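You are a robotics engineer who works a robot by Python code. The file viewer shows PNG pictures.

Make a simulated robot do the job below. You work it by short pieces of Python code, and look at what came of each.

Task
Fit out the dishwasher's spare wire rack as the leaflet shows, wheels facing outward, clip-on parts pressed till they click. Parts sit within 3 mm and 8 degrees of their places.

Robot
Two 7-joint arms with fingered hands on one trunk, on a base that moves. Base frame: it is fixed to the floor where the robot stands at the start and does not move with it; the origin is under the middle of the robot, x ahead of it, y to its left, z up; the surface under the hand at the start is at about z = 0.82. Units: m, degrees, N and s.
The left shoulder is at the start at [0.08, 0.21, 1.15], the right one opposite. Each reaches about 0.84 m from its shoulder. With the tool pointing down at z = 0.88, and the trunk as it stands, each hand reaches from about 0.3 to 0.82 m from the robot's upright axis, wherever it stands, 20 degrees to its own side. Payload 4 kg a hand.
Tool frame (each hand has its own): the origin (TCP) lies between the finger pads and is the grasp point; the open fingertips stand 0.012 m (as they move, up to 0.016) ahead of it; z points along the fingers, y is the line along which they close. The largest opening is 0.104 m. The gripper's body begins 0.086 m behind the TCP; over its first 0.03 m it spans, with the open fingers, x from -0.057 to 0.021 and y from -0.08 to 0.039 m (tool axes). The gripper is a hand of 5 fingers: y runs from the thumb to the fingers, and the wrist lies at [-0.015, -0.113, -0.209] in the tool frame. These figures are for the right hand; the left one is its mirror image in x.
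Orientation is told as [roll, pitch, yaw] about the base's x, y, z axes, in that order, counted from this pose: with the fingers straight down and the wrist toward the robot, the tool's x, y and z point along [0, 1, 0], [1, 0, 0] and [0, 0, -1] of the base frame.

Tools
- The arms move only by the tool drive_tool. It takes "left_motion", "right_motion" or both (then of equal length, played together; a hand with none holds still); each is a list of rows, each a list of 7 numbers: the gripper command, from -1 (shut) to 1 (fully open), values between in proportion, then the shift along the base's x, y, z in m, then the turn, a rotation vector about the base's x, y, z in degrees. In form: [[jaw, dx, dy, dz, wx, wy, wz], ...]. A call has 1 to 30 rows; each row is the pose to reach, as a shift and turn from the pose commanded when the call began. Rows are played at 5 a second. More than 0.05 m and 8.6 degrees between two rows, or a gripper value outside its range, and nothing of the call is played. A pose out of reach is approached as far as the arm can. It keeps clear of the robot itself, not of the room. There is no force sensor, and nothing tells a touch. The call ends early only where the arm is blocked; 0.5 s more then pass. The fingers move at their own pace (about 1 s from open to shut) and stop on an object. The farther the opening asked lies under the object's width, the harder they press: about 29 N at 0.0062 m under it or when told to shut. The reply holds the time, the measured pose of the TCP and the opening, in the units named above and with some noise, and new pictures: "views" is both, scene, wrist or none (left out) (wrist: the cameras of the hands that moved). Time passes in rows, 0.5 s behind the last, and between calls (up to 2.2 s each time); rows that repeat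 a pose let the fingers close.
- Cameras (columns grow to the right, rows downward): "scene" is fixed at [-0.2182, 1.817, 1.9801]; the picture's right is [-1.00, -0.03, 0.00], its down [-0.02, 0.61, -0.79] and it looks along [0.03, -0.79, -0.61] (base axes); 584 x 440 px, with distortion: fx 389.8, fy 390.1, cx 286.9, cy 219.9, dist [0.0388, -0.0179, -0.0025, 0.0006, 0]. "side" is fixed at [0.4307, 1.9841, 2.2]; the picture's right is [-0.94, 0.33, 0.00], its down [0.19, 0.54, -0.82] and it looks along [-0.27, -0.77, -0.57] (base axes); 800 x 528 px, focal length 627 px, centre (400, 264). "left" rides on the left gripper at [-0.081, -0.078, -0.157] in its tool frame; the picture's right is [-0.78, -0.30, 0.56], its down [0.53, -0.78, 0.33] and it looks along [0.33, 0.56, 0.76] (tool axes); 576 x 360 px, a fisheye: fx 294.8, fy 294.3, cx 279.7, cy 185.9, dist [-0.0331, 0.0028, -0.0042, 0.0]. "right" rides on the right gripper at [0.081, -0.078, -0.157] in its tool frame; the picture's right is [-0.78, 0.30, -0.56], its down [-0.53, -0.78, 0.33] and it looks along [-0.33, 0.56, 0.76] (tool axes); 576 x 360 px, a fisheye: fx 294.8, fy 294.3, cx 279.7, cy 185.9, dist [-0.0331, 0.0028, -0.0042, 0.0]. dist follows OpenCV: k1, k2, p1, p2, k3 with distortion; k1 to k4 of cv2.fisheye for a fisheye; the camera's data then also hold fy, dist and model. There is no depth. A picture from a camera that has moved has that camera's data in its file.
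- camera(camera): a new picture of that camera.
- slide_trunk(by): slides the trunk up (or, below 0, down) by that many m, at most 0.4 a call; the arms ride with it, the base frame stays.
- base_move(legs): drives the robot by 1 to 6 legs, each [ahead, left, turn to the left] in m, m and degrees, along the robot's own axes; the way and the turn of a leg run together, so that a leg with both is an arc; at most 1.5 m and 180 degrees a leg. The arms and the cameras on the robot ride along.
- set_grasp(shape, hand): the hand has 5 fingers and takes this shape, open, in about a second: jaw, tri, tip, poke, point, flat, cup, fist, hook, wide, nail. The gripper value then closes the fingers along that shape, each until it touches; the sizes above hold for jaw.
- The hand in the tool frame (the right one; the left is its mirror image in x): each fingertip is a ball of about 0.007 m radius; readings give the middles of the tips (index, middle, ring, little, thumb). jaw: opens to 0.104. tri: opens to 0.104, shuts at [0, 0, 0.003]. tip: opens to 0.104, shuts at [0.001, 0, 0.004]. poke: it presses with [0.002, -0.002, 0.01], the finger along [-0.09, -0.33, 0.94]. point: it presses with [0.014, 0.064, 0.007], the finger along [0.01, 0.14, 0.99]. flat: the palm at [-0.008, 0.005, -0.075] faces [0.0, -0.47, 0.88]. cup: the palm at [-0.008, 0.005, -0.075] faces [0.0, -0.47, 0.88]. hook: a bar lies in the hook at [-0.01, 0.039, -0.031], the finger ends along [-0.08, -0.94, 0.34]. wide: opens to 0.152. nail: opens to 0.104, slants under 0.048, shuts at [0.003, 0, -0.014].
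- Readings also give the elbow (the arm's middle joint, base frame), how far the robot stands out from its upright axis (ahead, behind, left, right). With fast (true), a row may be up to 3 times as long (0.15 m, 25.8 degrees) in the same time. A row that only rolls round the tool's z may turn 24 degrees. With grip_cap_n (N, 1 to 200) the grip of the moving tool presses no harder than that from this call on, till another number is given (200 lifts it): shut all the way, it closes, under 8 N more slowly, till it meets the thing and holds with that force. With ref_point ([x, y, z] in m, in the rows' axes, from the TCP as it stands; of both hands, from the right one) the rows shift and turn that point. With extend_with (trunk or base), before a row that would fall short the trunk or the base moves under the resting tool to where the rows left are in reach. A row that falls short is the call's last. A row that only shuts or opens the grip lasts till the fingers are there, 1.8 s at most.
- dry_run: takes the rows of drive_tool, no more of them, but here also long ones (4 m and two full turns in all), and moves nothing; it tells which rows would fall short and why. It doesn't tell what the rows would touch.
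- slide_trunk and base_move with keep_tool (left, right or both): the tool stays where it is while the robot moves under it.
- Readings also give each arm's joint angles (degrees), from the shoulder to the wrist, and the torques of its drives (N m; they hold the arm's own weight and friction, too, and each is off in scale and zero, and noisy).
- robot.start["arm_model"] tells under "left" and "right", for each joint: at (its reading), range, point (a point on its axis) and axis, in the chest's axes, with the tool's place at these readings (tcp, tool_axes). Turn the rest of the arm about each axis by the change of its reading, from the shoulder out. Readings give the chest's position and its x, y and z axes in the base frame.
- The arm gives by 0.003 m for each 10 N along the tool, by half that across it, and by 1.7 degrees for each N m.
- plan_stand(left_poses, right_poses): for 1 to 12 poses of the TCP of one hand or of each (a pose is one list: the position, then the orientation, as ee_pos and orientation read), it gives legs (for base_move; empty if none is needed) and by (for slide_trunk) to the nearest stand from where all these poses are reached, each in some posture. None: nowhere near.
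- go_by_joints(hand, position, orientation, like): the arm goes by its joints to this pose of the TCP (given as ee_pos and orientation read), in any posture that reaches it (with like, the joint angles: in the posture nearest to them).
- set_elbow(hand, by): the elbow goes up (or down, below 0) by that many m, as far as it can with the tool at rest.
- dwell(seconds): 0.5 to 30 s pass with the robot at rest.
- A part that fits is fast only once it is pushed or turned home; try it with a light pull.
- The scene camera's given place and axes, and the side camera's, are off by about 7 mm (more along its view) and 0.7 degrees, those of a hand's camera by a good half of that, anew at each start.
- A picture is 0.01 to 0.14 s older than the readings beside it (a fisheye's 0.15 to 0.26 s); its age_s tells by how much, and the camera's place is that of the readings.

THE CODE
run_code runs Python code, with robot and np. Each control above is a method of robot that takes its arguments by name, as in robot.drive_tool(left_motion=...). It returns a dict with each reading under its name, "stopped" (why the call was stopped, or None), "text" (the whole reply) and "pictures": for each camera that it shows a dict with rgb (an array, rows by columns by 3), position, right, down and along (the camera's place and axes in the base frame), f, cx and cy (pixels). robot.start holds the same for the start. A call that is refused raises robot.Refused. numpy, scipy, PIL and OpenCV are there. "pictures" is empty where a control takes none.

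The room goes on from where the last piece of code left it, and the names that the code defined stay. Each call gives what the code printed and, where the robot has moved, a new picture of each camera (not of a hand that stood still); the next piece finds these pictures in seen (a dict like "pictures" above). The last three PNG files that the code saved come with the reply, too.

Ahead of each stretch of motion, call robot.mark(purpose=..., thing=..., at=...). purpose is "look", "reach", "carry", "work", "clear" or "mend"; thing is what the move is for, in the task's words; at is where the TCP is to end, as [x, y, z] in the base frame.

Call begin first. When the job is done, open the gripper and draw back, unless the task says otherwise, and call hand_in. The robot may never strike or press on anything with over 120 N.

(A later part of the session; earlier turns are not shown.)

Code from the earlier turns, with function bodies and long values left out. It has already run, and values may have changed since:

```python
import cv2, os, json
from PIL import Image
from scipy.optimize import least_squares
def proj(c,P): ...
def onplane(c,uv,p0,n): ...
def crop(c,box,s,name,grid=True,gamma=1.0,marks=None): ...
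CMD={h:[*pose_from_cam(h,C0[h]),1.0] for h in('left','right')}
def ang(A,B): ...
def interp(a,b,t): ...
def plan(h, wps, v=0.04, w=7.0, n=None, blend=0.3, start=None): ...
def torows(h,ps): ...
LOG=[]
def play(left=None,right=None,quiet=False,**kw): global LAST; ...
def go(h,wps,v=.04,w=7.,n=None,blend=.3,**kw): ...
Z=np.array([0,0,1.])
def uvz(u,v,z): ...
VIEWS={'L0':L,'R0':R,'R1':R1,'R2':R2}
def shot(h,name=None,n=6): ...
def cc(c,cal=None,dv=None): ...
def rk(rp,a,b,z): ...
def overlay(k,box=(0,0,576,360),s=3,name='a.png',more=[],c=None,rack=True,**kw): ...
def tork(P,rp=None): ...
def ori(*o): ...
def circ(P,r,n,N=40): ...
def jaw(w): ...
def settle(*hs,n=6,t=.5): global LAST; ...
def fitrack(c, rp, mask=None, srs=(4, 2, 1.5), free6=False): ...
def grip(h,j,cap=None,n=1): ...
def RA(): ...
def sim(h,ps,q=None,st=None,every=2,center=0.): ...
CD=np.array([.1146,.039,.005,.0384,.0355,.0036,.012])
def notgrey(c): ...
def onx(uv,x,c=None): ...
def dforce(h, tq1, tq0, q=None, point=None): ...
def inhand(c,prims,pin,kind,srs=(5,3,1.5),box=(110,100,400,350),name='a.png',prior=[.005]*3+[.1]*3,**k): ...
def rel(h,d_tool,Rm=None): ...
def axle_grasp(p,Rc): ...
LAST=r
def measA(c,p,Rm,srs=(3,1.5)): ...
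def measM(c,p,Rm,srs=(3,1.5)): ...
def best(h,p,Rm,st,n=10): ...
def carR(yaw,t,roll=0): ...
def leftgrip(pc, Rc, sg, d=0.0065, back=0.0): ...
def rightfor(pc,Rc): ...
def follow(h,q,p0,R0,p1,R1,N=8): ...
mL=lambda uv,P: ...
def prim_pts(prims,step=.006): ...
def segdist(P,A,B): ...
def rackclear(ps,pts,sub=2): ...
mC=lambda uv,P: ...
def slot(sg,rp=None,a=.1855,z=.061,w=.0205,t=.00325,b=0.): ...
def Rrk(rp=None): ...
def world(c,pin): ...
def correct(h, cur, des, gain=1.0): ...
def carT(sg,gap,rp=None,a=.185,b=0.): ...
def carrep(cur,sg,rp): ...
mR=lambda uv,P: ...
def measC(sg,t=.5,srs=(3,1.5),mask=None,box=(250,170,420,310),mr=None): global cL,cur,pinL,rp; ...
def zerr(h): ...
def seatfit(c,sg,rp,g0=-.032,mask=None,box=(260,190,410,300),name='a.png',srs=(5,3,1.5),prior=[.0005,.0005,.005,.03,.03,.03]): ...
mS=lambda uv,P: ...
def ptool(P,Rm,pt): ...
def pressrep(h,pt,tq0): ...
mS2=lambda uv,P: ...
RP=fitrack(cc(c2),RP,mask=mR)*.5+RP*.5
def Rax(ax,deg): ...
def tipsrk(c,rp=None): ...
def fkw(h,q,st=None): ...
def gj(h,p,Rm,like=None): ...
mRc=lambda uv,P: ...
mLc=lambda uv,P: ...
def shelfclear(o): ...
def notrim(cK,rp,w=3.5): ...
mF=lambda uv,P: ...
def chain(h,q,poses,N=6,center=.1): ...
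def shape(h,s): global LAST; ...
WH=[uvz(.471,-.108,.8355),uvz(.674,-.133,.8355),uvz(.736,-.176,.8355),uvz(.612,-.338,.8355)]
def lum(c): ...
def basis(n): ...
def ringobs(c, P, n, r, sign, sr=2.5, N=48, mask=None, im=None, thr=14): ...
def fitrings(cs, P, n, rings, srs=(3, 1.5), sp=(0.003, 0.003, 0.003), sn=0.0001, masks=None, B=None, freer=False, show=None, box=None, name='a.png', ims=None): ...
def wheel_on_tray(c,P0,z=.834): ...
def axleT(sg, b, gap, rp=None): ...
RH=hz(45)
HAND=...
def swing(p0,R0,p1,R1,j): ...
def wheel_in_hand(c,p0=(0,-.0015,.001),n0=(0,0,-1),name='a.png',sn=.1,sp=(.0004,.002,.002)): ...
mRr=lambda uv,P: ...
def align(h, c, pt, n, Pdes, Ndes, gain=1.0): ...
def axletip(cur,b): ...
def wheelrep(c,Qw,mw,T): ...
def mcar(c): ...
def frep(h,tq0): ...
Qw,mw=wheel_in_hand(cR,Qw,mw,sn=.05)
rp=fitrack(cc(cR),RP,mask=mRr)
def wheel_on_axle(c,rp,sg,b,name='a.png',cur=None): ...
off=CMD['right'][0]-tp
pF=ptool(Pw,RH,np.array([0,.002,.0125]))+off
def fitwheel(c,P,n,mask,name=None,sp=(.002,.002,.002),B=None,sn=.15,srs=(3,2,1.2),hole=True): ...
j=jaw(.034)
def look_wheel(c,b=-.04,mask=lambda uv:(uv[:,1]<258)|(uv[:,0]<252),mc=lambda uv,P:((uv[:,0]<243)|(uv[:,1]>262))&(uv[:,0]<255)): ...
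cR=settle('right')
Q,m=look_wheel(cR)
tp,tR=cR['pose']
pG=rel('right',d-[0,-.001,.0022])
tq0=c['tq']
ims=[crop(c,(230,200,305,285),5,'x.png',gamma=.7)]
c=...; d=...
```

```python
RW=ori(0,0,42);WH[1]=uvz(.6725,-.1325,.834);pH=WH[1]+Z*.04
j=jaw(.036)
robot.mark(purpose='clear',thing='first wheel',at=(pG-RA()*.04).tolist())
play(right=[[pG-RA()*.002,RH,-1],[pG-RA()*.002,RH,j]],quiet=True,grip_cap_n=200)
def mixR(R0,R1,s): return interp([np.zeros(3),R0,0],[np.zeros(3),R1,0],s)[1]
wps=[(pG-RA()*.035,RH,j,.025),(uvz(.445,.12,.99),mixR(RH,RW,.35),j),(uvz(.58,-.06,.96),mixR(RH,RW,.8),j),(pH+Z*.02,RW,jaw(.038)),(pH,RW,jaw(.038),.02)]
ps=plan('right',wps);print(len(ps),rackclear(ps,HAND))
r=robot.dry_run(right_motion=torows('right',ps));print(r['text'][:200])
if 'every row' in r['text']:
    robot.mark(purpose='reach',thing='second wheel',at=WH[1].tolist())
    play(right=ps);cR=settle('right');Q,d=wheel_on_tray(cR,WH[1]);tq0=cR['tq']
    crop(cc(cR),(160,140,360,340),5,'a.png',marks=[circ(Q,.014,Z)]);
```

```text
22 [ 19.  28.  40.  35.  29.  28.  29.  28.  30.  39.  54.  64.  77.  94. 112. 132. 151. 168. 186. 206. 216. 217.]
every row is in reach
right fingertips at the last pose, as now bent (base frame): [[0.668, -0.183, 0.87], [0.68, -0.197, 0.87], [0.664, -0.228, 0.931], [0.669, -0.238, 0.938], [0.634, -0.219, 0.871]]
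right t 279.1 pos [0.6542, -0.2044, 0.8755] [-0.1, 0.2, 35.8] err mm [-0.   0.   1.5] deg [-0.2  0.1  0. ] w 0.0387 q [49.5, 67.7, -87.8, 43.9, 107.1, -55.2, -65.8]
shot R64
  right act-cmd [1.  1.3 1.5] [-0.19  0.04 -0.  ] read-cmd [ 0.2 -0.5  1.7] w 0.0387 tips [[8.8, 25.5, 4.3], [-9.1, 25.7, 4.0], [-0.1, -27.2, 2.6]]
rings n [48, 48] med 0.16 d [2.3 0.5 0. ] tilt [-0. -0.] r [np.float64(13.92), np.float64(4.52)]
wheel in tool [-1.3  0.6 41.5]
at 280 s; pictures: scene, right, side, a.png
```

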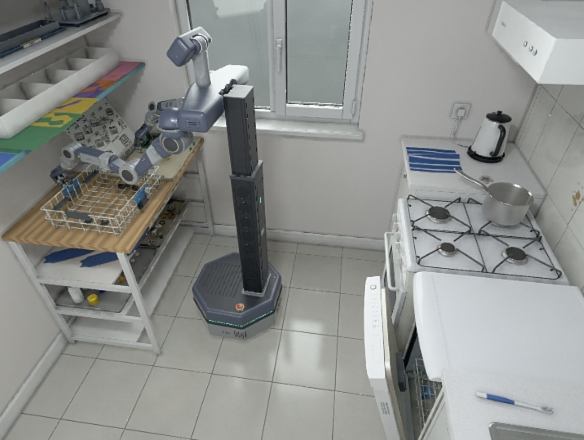

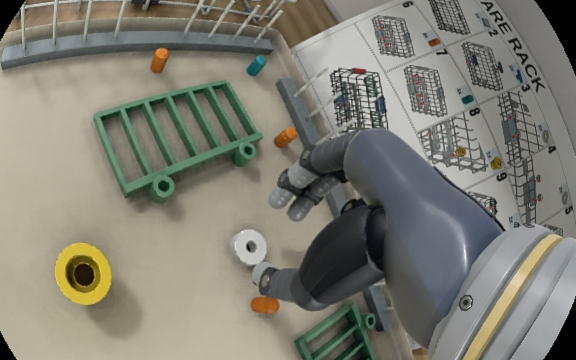

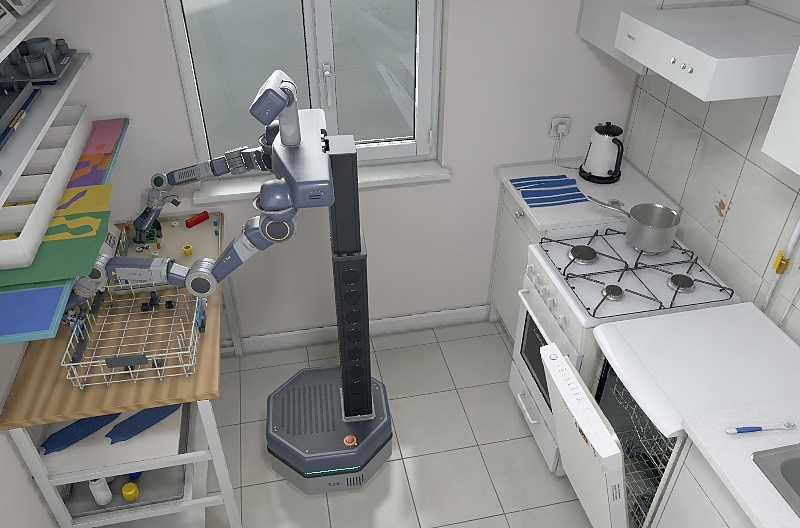

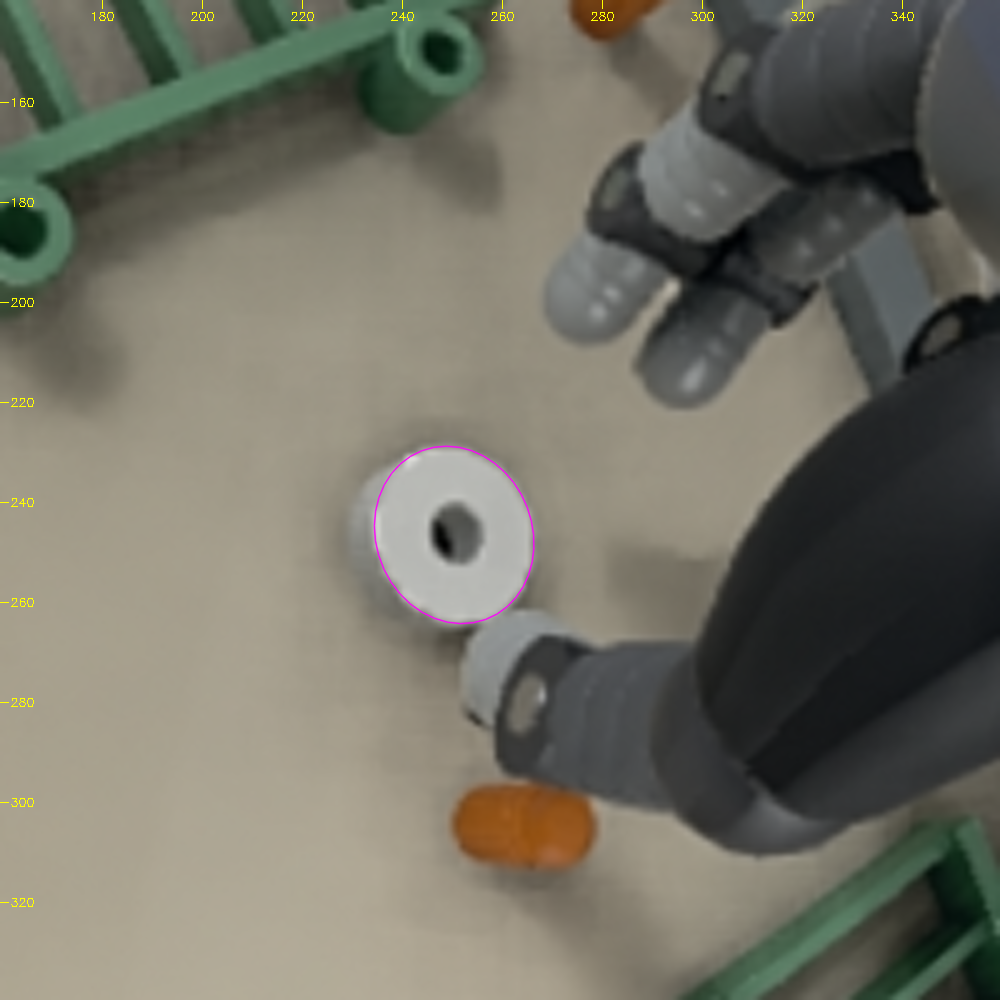

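```python
print(len(LOG));print(LOG[-1])
print(HAND.shape, CD if 'CD' in globals() else None)
s=robot.camera(camera='side');Image.fromarray(s['pictures']['side']['rgb']).resize((1600,1056),Image.BICUBIC).save('a.png')
crop(cR,(0,0,576,360),2,'b.png')
```

```text
129
time_s: 279.1
left_ee_pos: [0.8761, 0.2575, 0.9262]
left_orientation: [-0.9, -1.2, -10.3]
left_grip_width: 0.0068
left_shape: tri
left_fingertips: [[-0.0072, 0.0101, 0.003], [0.0113, 0.0104, 0.0041], [0.0253, -0.0039, -0.065], [0.0371, -0.0062, -0.0714], [0.0023, -0.0079, 0.0016]]
left_joint angles: [-2.2, 56.5, -5.7, 38.7, 0.8, -56.7, 7.9]
left_joint torques: [-1.17, 15.51, 0.94, 5.98, 0.23, -0.37, -0.11]
left_elbow: [0.4723, 0.3852, 1.0873]
right_ee_pos: [0.6542, -0.2044, 0.8755]
right_orientation: [-0.1, 0.2, 35.8]
right_grip_width: 0.0387
right_shape: tri
right_fingertips: [[0.0088, 0.0255, 0.0043], [-0.0091, 0.0257, 0.004], [-0.0238, -0.0072, -0.0546], [-0.0362, -0.009, -0.0619], [-0.0001, -0.0272, 0.0026]]
right_joint angles: [49.5, 67.7, -87.8, 43.9, 107.1, -55.2, -65.8]
right_joint torques: [0.13, 15.86, 3.71, 2.9, 0.55, 0.14, -0.05]
right_elbow: [0.2766, -0.2236, 1.1585]
right joints allow a turn about the tool's z of: [30.0, -30.0]
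trunk travel left (down, up): [-0.645, 0.195]
robot x, y, heading: [0.1212, 0.2505, -11.0]
stands out: [0.788, 0.27, 0.276, 0.505]
chest position: [0.1277, 0.246, 1.2716]
chest axes: [[0.9813, -0.1926, -0.0051], [0.1927, 0.9813, 0.0008], [0.0049, -0.0018, 1.0]]
(32, 3) [0.1158 0.0398 0.005  0.0395 0.0352 0.0036 0.012 ]
at 280 s; pictures: a.png, b.png
```

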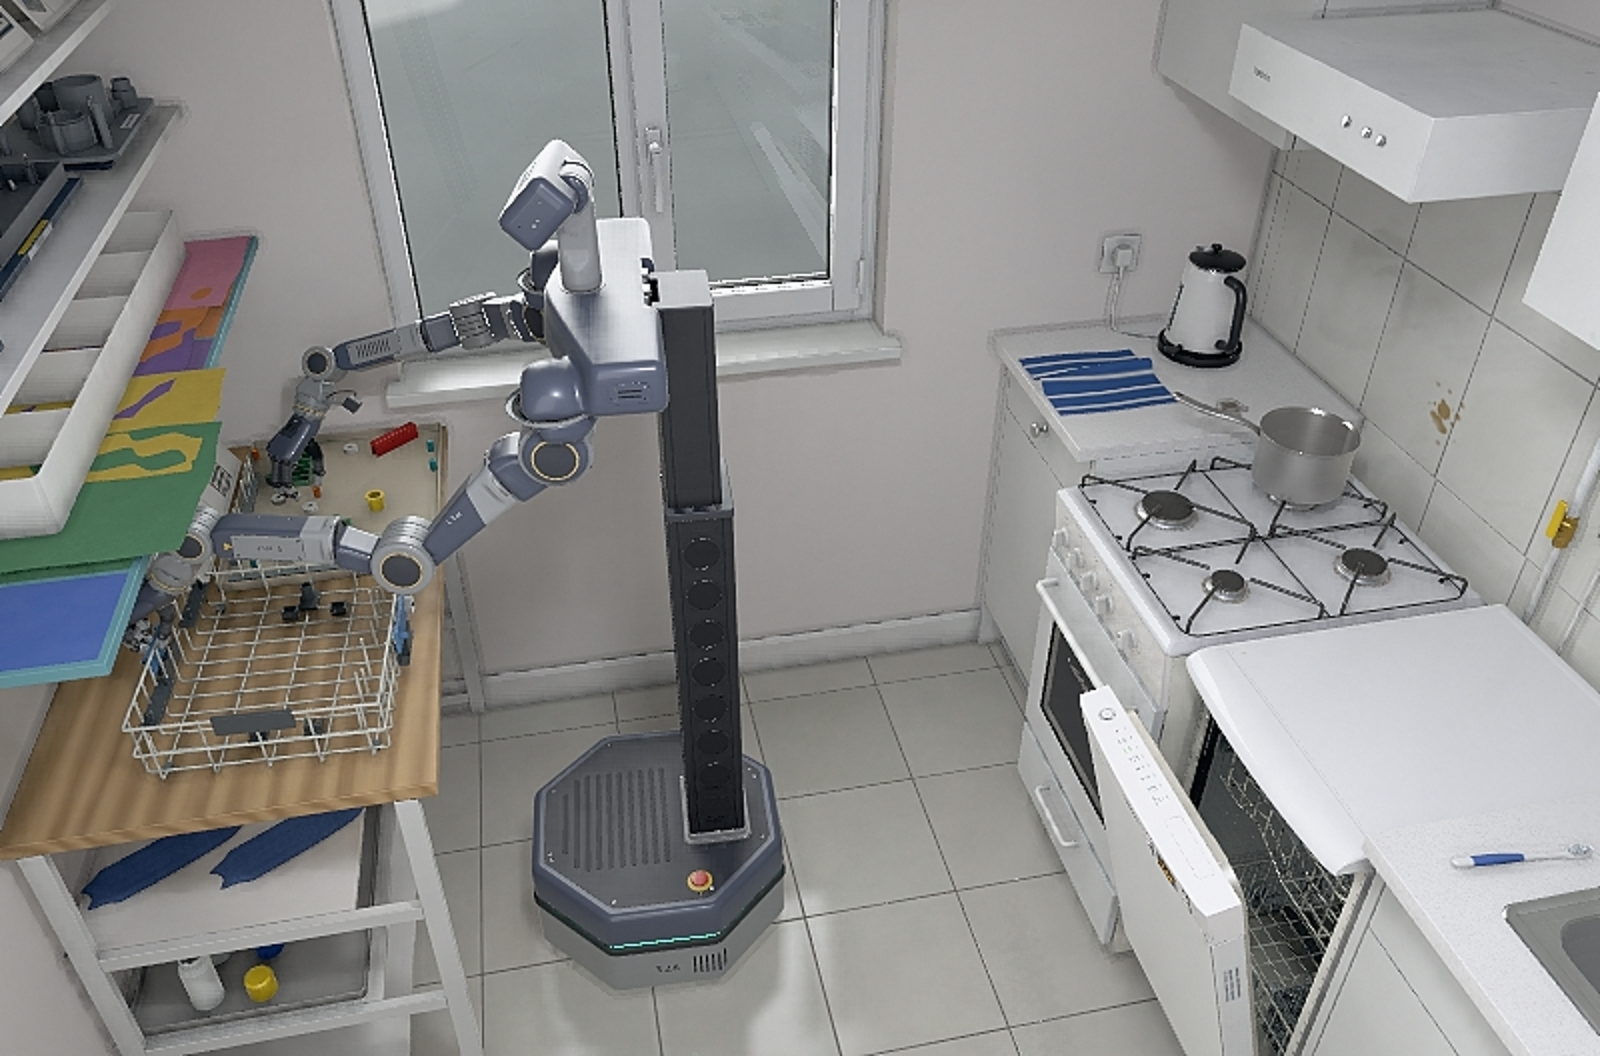

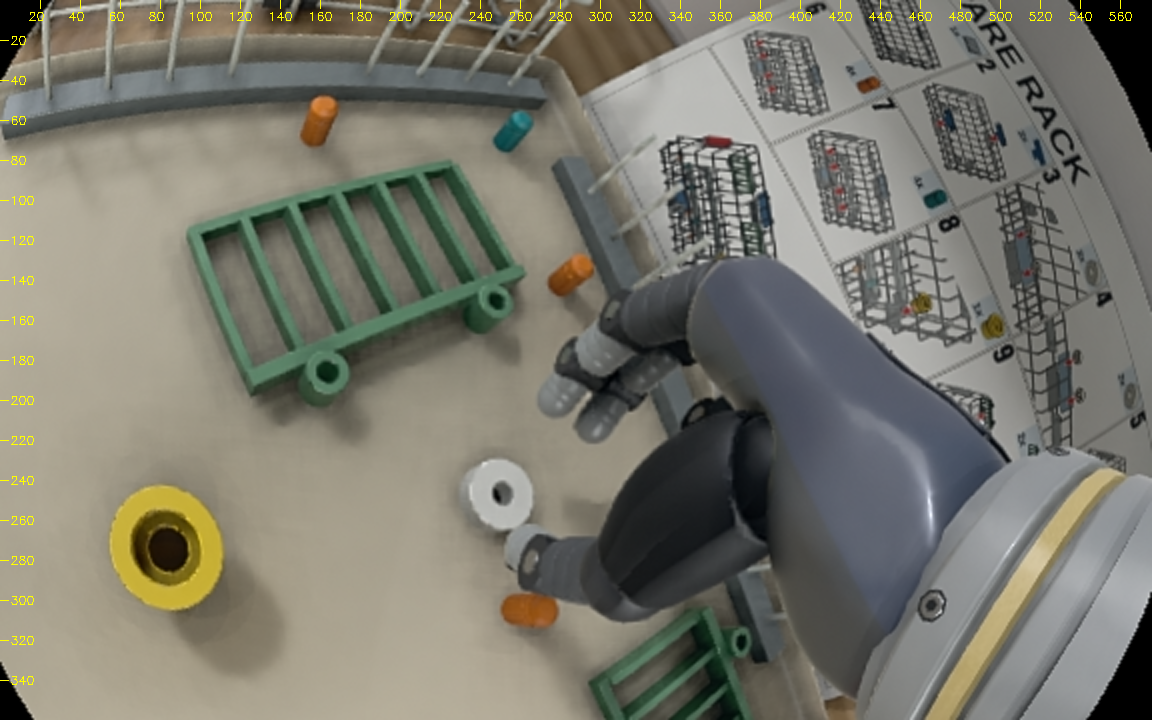

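```python
p=rel('right',d-np.array([0,.001,.0015]))
robot.mark(purpose='reach',thing='wheel',at=p.tolist())
go('right',[(p,None,None)],v=.016);frep('right',tq0)
grip('right',-1,12);print(np.array(LAST['right_fingertips'])[[0,1,4]]*1e3)
pW=ptool(axleT(-1,.04,.012),RH,Qw)
robot.mark(purpose='carry',thing='wheel',at=pW.tolist())
go('right',[(p+Z*.03,None,-1)],v=.015)
cR=settle('right');Qw,mw=wheel_in_hand(cR)
pW=ptool(axleT(-1,.04,.012),RH,Qw)
ps=plan('right',swing(CMD['right'][0],CMD['right'][1],pW,RH,-1),v=.04,w=7)
print(len(ps));o=sim('right',ps,every=3);print(rackclear(ps,HAND))
print(robot.dry_run(right_motion=torows('right',ps[:30]))['text'])
```

```text
right t 280.9 pos [0.6551, -0.2047, 0.8368] [-0.1, 0.1, 35.8] err mm [0.4 1.1 2.8] deg [-0.1  0.   0. ] w 0.0388 q [45.9, 63.6, -85.3, 36.3, 107.2, -54.1, -72.2]
  F(a,b,z) [-0.4 -0.2  2.4] err [0.2 1.1 2.8] w 0.0388
right t 281.6 pos [0.6547, -0.205, 0.8369] [0.0, 0.2, 35.8] err mm [0.  0.8 2.9] deg [-0.1  0.2  0. ] w 0.0257 q [45.9, 63.7, -85.4, 36.3, 107.2, -54.1, -72.1]
[[  8.7  18.9   3.7]
 [ -9.4  18.7   3.7]
 [ -0.4 -21.    3.5]]
right t 282.7 pos [0.6551, -0.2063, 0.8651] [-0.1, 0.2, 35.8] err mm [ 0.4 -0.5  1.1] deg [-0.2  0.1  0. ] w 0.0194 q [48.6, 66.9, -87.7, 42.0, 107.5, -54.9, -67.4]
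shot R65
  right act-cmd [ 0.4 -0.5  0.5] [-0.17  0.04 -0.09] read-cmd [ 0.6 -0.5  1.2] w 0.0193 tips [[9.2, 16.4, 4.5], [-9.8, 15.5, 4.0], [-0.3, -19.2, 2.4]]
wheel [29, 32, 15] med 0.17 [0.1 0.4 2.7] [-0.045  0.135 -0.99 ] sd [ 0.3  0.3  0.5 10.1 16.7]
25
0 [ 0.665 -0.13   0.867] [ 50.  66. -89.  45. 107. -54. -67.] err 0.0 m 43 el [ 0.3  -0.19  1.15] wr [ 0.59 -0.22  1.08]
3 [ 0.572 -0.092  0.902] [  73.   69. -101.   84.   92.  -46.  -52.] err 0.0 m 34 el [ 0.2  -0.24  1.17] wr [ 0.49 -0.16  1.11]
6 [ 0.484 -0.047  0.937] [  89.   74. -110.  113.   73.  -40.  -40.] err 0.0 m 18 el [ 0.12 -0.24  1.2 ] wr [ 0.38 -0.1   1.14]
9 [0.458 0.013 0.958] [  91.   69. -117.  130.   41.  -45.  -29.] err 0.0 m 16 el [ 0.11 -0.24  1.17] wr [ 0.33 -0.03  1.15]
12 [0.446 0.078 0.975] [  85.   56. -129.  138.    8.  -58.  -28.] err 0.0 m 9 el [ 0.15 -0.21  1.11] wr [0.29 0.05 1.15]
15 [0.437 0.166 0.971] [  68.   38. -141.  133.  -23.  -73.  -33.] err 0.1 m 6 el [ 0.2  -0.15  1.04] wr [0.25 0.14 1.12]
18 [0.432 0.277 0.945] [  52.   18. -138.  114.  -42.  -73.  -46.] err 0.1 m 9 el [ 0.21 -0.05  0.99] wr [0.23 0.24 1.06]
21 [0.428 0.381 0.919] [  47.   -3. -129.   93.  -59.  -59.  -60.] err 0.0 m 18 el [0.15 0.04 0.97] wr [0.22 0.33 1.01]
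24 [0.44 0.4  0.91] [  51.   -8. -127.   87.  -62.  -53.  -62.] err 0.0 m 20 el [0.13 0.06 0.97] wr [0.23 0.34 1.  ]
[215. 205. 191. 178. 166. 154. 139. 124. 108.  94.  84.  72.  57.  45.  33.  32.  33.  32.  32.  35.  41.  46.  42.  38.  36.]
every row is in reach
right fingertips at the last pose, as now bent (base frame): [[0.486, 0.354, 0.891], [0.488, 0.367, 0.905], [0.42, 0.375, 0.931], [0.415, 0.383, 0.94], [0.482, 0.337, 0.923]]
at 283 s; pictures: scene, right, side, a.png
```

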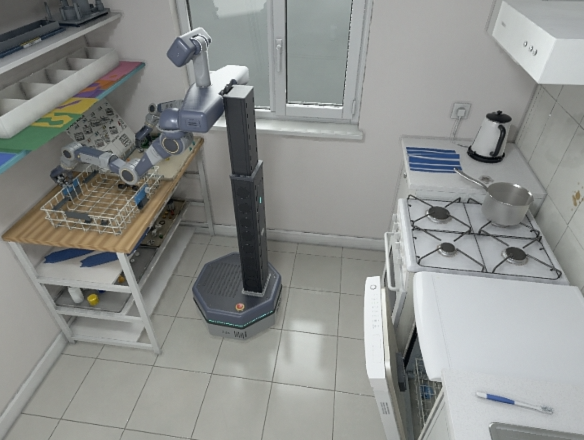

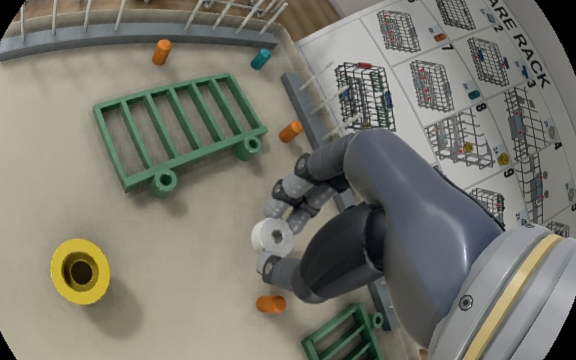

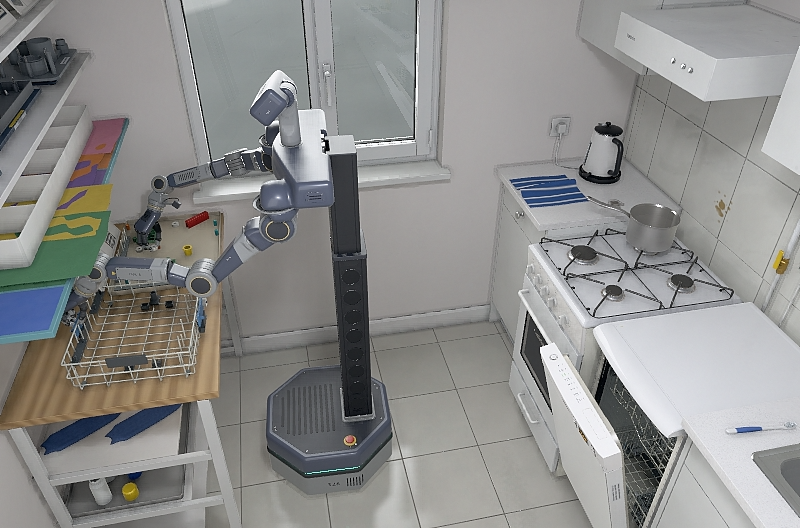

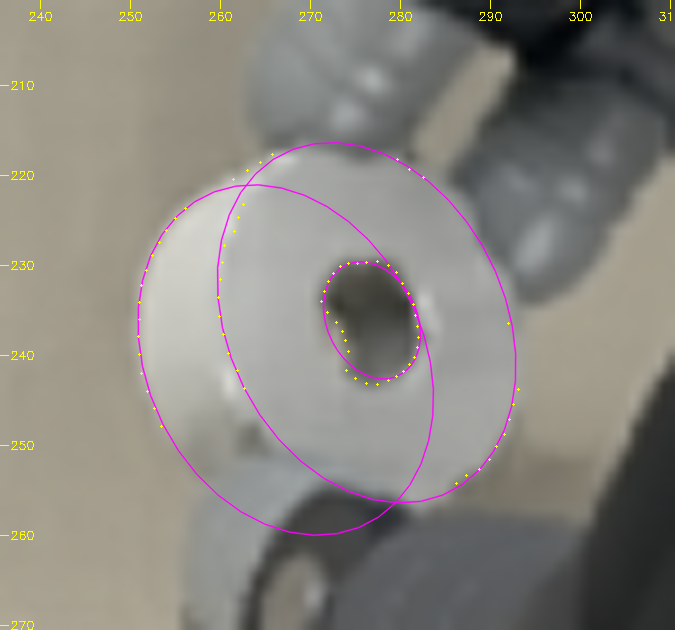

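```python
for k in ['R59','R60','R61']:
    print(k,VIEWS[k].get('w'),(VIEWS[k]['tips'][[0,1,4]]*1e3).round(1).tolist() if 'tips' in VIEWS[k] else None)
play(right=ps)
cR=settle('right');Qw,mw=wheel_in_hand(cR,Qw,mw,name='b.png')
rp_=fitrack(cc(cR),RP,mask=mRr)
overlay(cR['name'],s=2,name='a.png',c=cc(cR),rack=False)
```

```text
R59 0.035 [[8.2, 23.1, 3.8], [-8.9, 23.9, 3.3], [-0.9, -25.0, 2.6]]
R60 0.0204 [[8.4, 14.6, 3.8], [-7.6, 15.2, 4.7], [-0.3, -21.5, 2.6]]
R61 None None
right t 289.2 pos [0.4828, 0.3502, 0.9093] [-90.1, 45.0, 80.1] err mm [ 2.3 -0.3 -0.3] deg [-0.  -0.1  0. ] w 0.0195 q [38.7, -12.5, -109.6, 86.5, -66.4, -48.0, -64.7]
shot R66
  right act-cmd [3.3 1.1 0.1] [ 0.03 -0.08  0.21] read-cmd [ 2.3 -0.  -0.3] w 0.0195 tips [[9.7, 16.7, 4.0], [-9.8, 15.5, 4.0], [-1.0, -18.7, 3.3]]
wheel [31, 32, 14] med 0.23 [ 0.2 -1.4  0.6] [-0.023  0.072 -0.997] sd [ 0.3  0.3  0.6 12.3 26. ]
fitrack n 183 med 0.26 uvz [0.6621 0.3486 0.8329] yaw -9.68 []
at 290 s; pictures: scene, right, side, b.png, a.png
```

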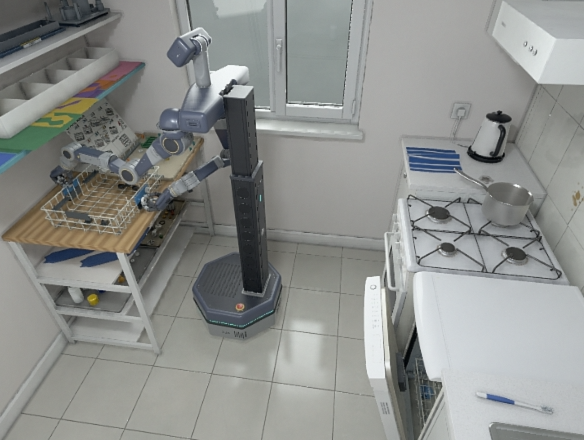

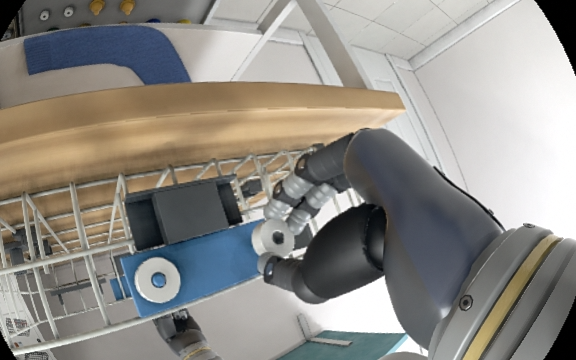

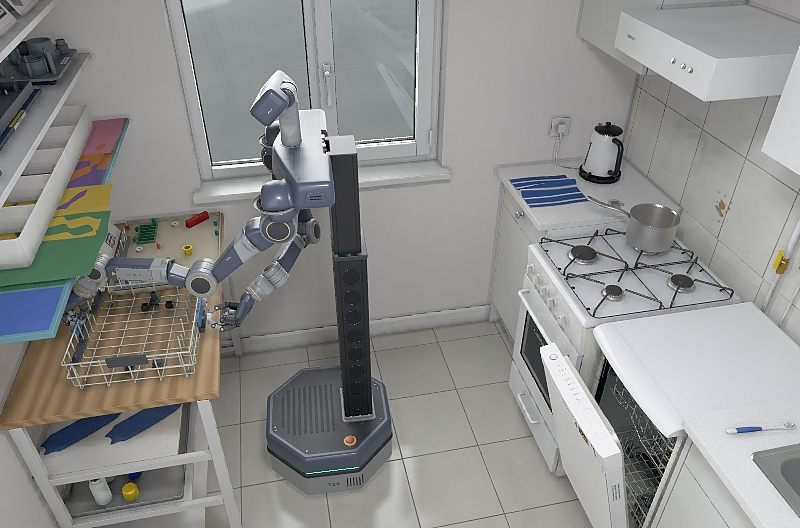

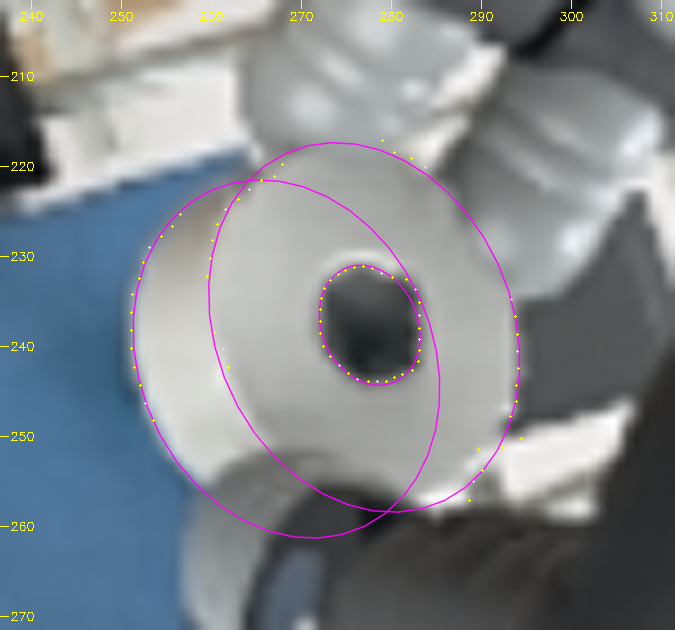

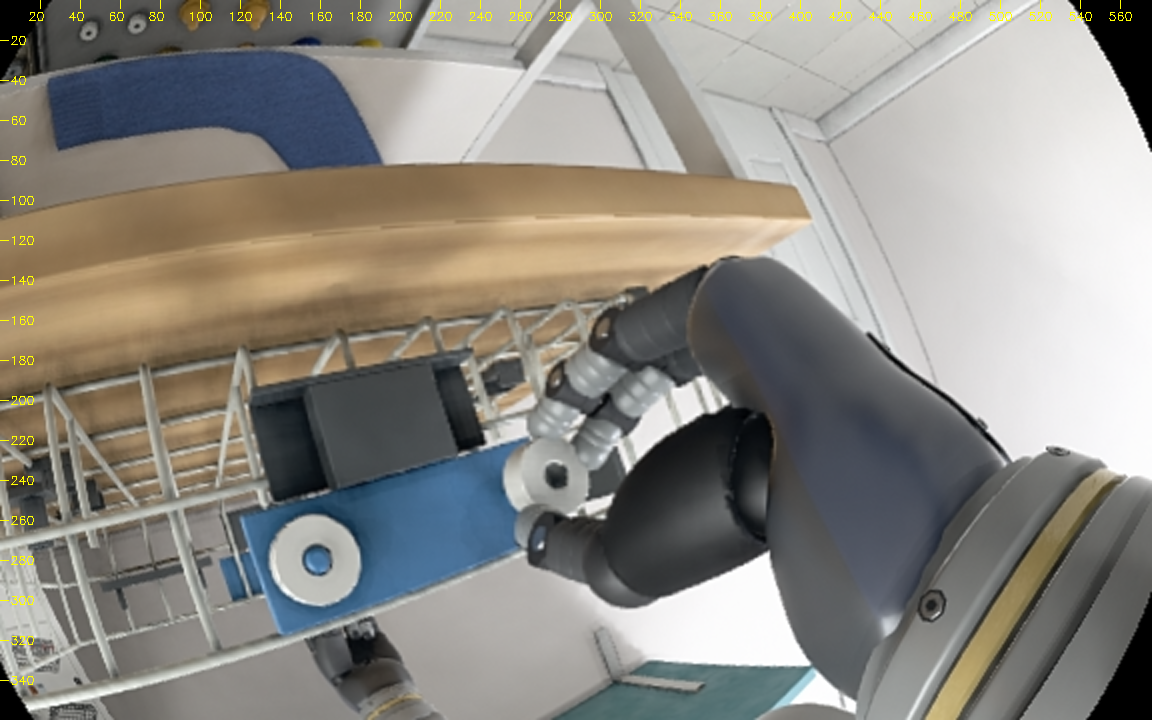

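```python
rp_=fitrack(cc(cR),RP,mask=lambda uv,P:(uv[:,0]<240))
def mc2(uv,P): return (uv[:,0]<247)&(np.linalg.norm(uv-[158,279],axis=1)>27)
cur_=seatfit(cR,-1,rp_,g0=-.036,mask=mc2,box=(110,190,310,330),name='a.png',srs=(3,1.5),prior=[.0005,.002,.002,.01,.005,.005])
T1=axletip(cur_,-.04);Q1,m1,o=fitwheel(cc(cR),T1,-RA(),None,B=Rrk(),sp=(.002,.002,.002),sn=.03);Image.fromarray(o).save('b.png')
print('wheel1 - tip',((Q1-T1)@Rrk()*1e3).round(1),m1@Rrk(),tork(T1,rp_))
T=axletip(cur_,.04);wheelrep(cR,Qw,mw,T)
```

```text
fitrack n 190 med 0.28 uvz [0.6621 0.3485 0.8329] yaw -9.68 []
fit n [149] med 0.34 d mm [-0.4  1.2 -0.8] deg [-0.3 -0.   0.1] sd [0.48 0.12 0.06 1.75 5.23 5.41]
tongue tip (a,b,z) [-185.6    1.    24.2] top [-185.6    1.3   99.2] rot about a,b,z [-0.3 -0.1  0.1]
wheel1 - tip [-1.1 -1.1  0.1] [-0.98174042 -0.14404496  0.12424494] [-0.20004049 -0.0387689   0.07951625]
hole - tip (a,b,z) [-11.2  -3.   -1.2] axis [-0.997  0.064 -0.036]
at 290 s; pictures: a.png, x.png, b.png
```

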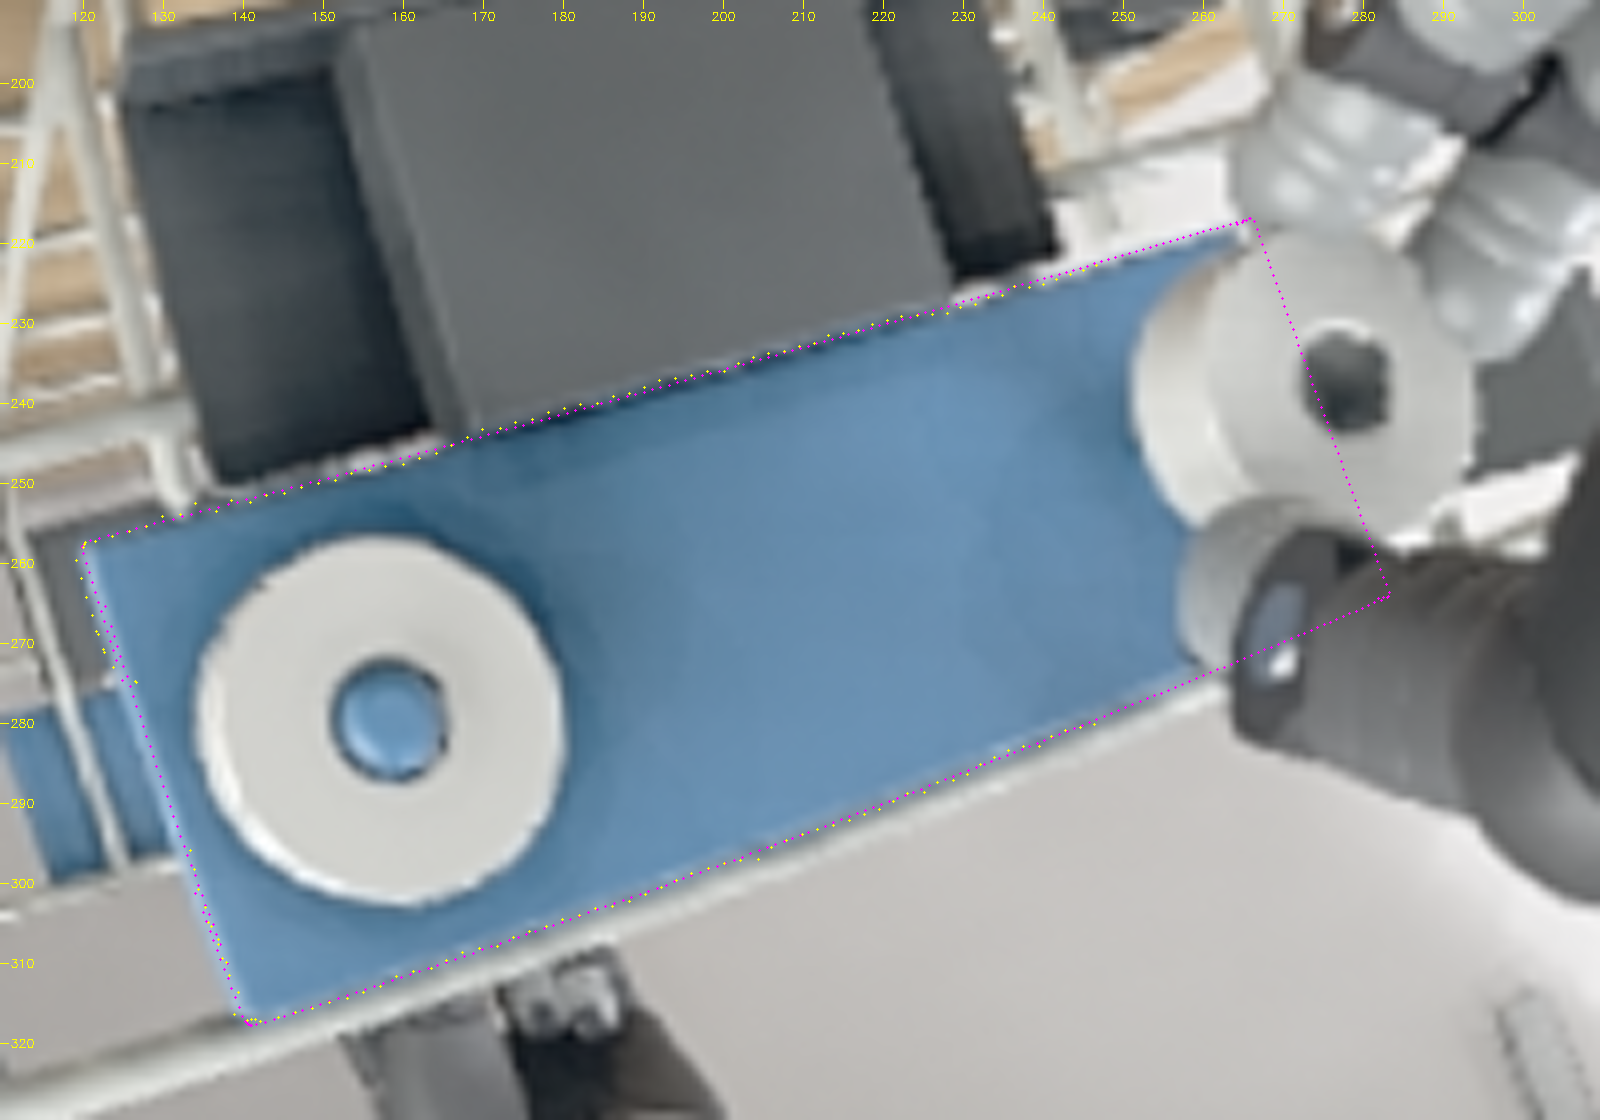

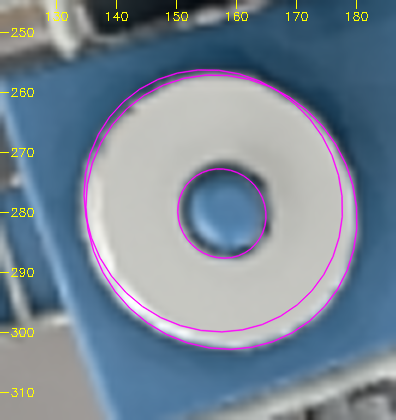

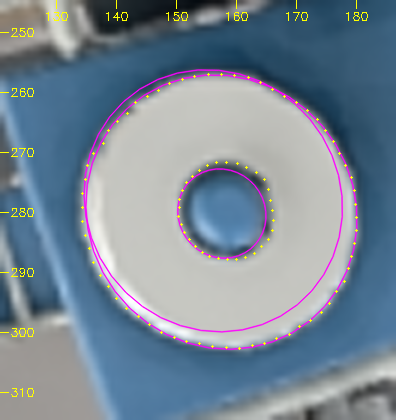

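```python
c=cc(cR);print(proj(c,T1));T1b=onplane(c,np.array([158.2,279.5]),T1,RA());print((T1b-T1)@Rrk()*1e3)
T=axletip(cur_,.04)+.7*(T1b-T1)
nA=-Rrk(rp_)[:,0]
p,Rm=align('right',cR,Qw-.010*mw,mw,T+nA*.003,nA,.8)
print((p-CMD['right'][0])@Rrk()*1e3,ang(Rm,CMD['right'][1]))
robot.mark(purpose='carry',thing='wheel',at=p.tolist())
go('right',[(p,Rm,None)],v=.005,w=2.5)
cR=settle('right');tq0=cR['tq'];Qw,mw=wheel_in_hand(cR,Qw,mw,name='b.png')
def measL(cR):
    rp_=fitrack(cc(cR),RP,mask=lambda uv,P:(uv[:,0]<240))
    u1=proj(cc(cR),rk(rp_,-.2,-.04,.0795))
    cur_=seatfit(cR,-1,rp_,g0=-.036,mask=lambda uv,P:(uv[:,0]<247)&(np.linalg.norm(uv-u1,axis=1)>28),box=(110,190,310,330),name='a.png',srs=(3,1.5),prior=[.0005,.002,.002,.01,.005,.005])
    T1=axletip(cur_,-.04);Q1,_=fitrings([cc(cR)],T1+RA()*.001,-RA(),[(0,.01392,1),(0,.00452,-1)],sp=(.0003,.002,.002),B=Rrk());e=(Q1-T1)@Rrk();print('w1-T1',(e*1e3).round(1));e[0]=0
    return rp_,cur_,axletip(cur_,.04)+.7*Rrk()@e
rp_,cur_,T=measL(cR);e=wheelrep(cR,Qw,mw,T)
```

```text
[158.80664067 279.55695183]
[-0.         -0.35507925 -0.13666681]
[8.2133005  2.03143414 1.48560514] 3.4726831086065757
right t 290.8 pos [0.4897, 0.3499, 0.9098] [-87.8, 44.7, 84.5] err mm [ 0.8 -1.2 -1.3] deg [ 0.2 -0.1 -0.3] w 0.0195 q [39.0, -10.7, -108.8, 89.2, -58.9, -46.0, -70.9]
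shot R67
  right act-cmd [ 1.1 -1.  -0.2] [ 0.2  -0.11 -0.1 ] read-cmd [ 0.6 -1.2 -1.4] w 0.0195 tips [[9.7, 16.7, 4.0], [-9.8, 15.5, 4.0], [-1.0, -18.7, 3.3]]
wheel [31, 32, 15] med 0.18 [ 0.4 -1.5  0.4] [-0.023  0.062 -0.998] sd [ 0.3  0.3  0.6 11.7 19. ]
fitrack n 210 med 0.29 uvz [0.661  0.347  0.8316] yaw -9.75 []
fit n [137] med 0.30 d mm [-1.2  1.3 -0.6] deg [-0.3  0.1  0.1] sd [0.39 0.16 0.06 1.64 5.   6.16]
tongue tip (a,b,z) [-186.5    0.9   24.4] top [-186.5    1.3   99.4] rot about a,b,z [-0.3  0.   0.1]
rings n [48, 48] med 0.20 d [ 0.1 -0.6  0. ] tilt [-0. -0.] r [np.float64(13.92), np.float64(4.83)]
w1-T1 [ 1.1 -0.6  0. ]
hole - tip (a,b,z) [-3.1 -1.4  0.7] axis [-1.     0.009 -0.   ]
at 291 s; pictures: scene, right, side, b.png, a.png
```

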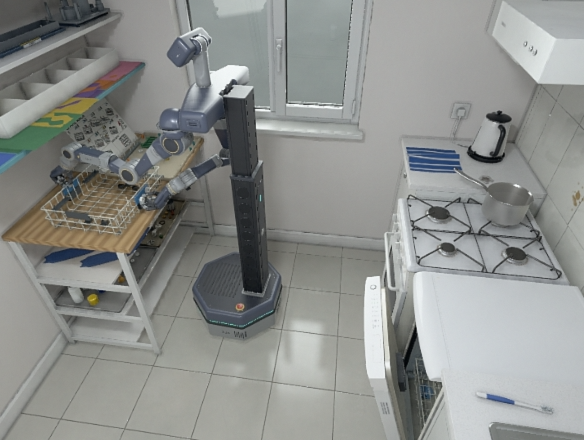

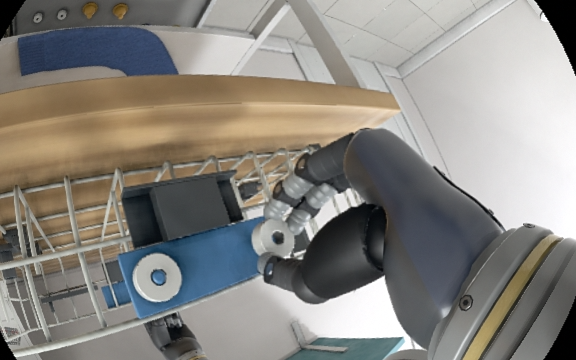

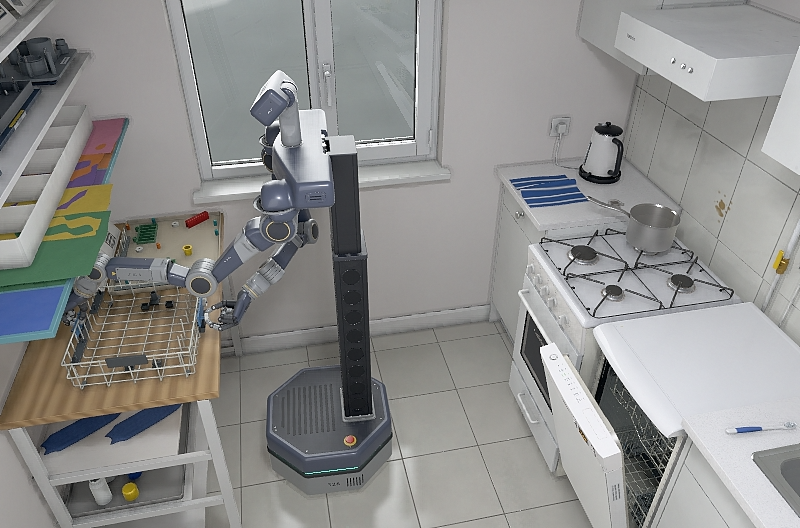

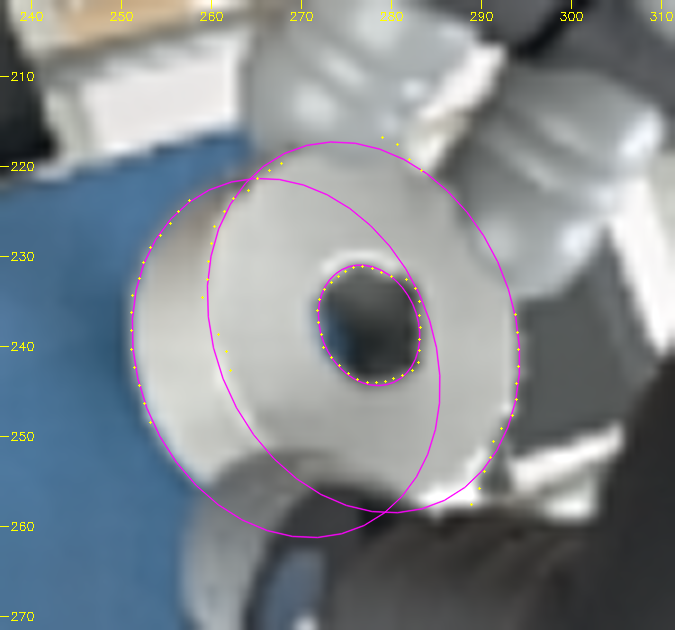

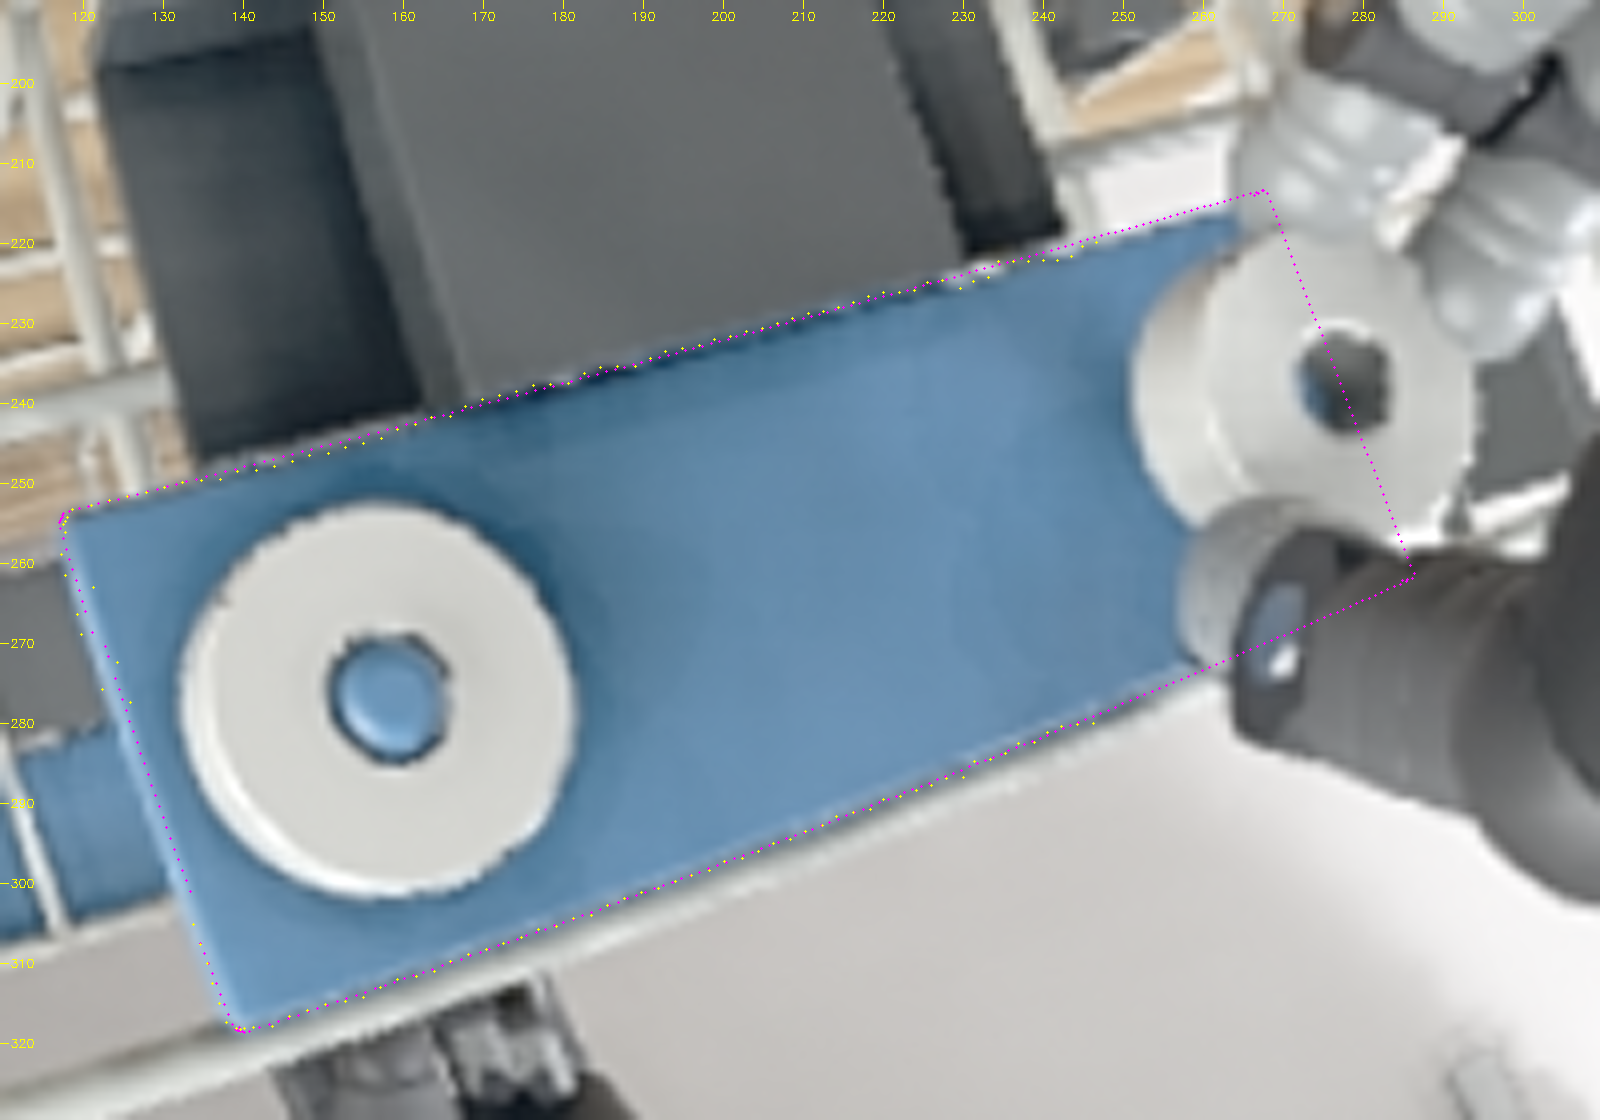

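```python
p0=CMD['right'][0];p1=p0+Rrk()@np.array([.0012,.0016,-.0008]);p2=p1+RA()*.007
robot.mark(purpose='carry',thing='wheel',at=p2.tolist())
go('right',[(p1,None,None,.0015),(p2,None,None)],v=.003,blend=0.1);frep('right',tq0)
cR=settle('right');Qw,mw=wheel_in_hand(cR,Qw,mw,name='b.png')
rp_,cur_,T=measL(cR);e=wheelrep(cR,Qw,mw,T)
```

```text
right t 292.9 pos [0.4985, 0.3498, 0.9105] [-87.5, 44.9, 85.1] err mm [ 1.3 -1.5  0.2] deg [0.  0.1 0.1] w 0.0184 q [41.6, -12.0, -108.7, 88.7, -57.7, -43.8, -73.9]
  F(a,b,z) [ 0.  -1.7  0. ] err [ 1.5 -1.3  0.2] w 0.0184
shot R68
  right act-cmd [ 2.  -0.7  0.8] [0.16 0.06 0.19] read-cmd [ 1.3 -1.3  0.3] w 0.0192 tips [[9.0, 15.0, 2.7], [-8.3, 14.3, 2.4], [0.3, -20.3, 3.3]]
wheel [32, 32, 15] med 0.22 [ 1.  -2.4  0.4] [-0.042  0.005 -0.999] sd [ 0.3  0.3  0.7 13.3 22.8]
fitrack n 171 med 0.26 uvz [0.6613 0.3468 0.8317] yaw -9.77 []
fit n [131] med 0.29 d mm [-1.4  2.3 -0.7] deg [-0.5  0.1  0. ] sd [0.37 0.1  0.06 1.72 4.99 4.68]
tongue tip (a,b,z) [-186.8    1.8   24.3] top [-186.7    2.4   99.3] rot about a,b,z [-0.5  0.   0. ]
rings n [48, 48] med 0.17 d [ 0.1 -0.6  0. ] tilt [ 0. -0.] r [np.float64(13.92), np.float64(4.93)]
w1-T1 [ 1.1 -0.6  0. ]
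hole - tip (a,b,z) [ 5.8 -0.9  0.8] axis [-0.998 -0.024  0.056]
at 293 s; pictures: scene, right, side, b.png, a.png
```

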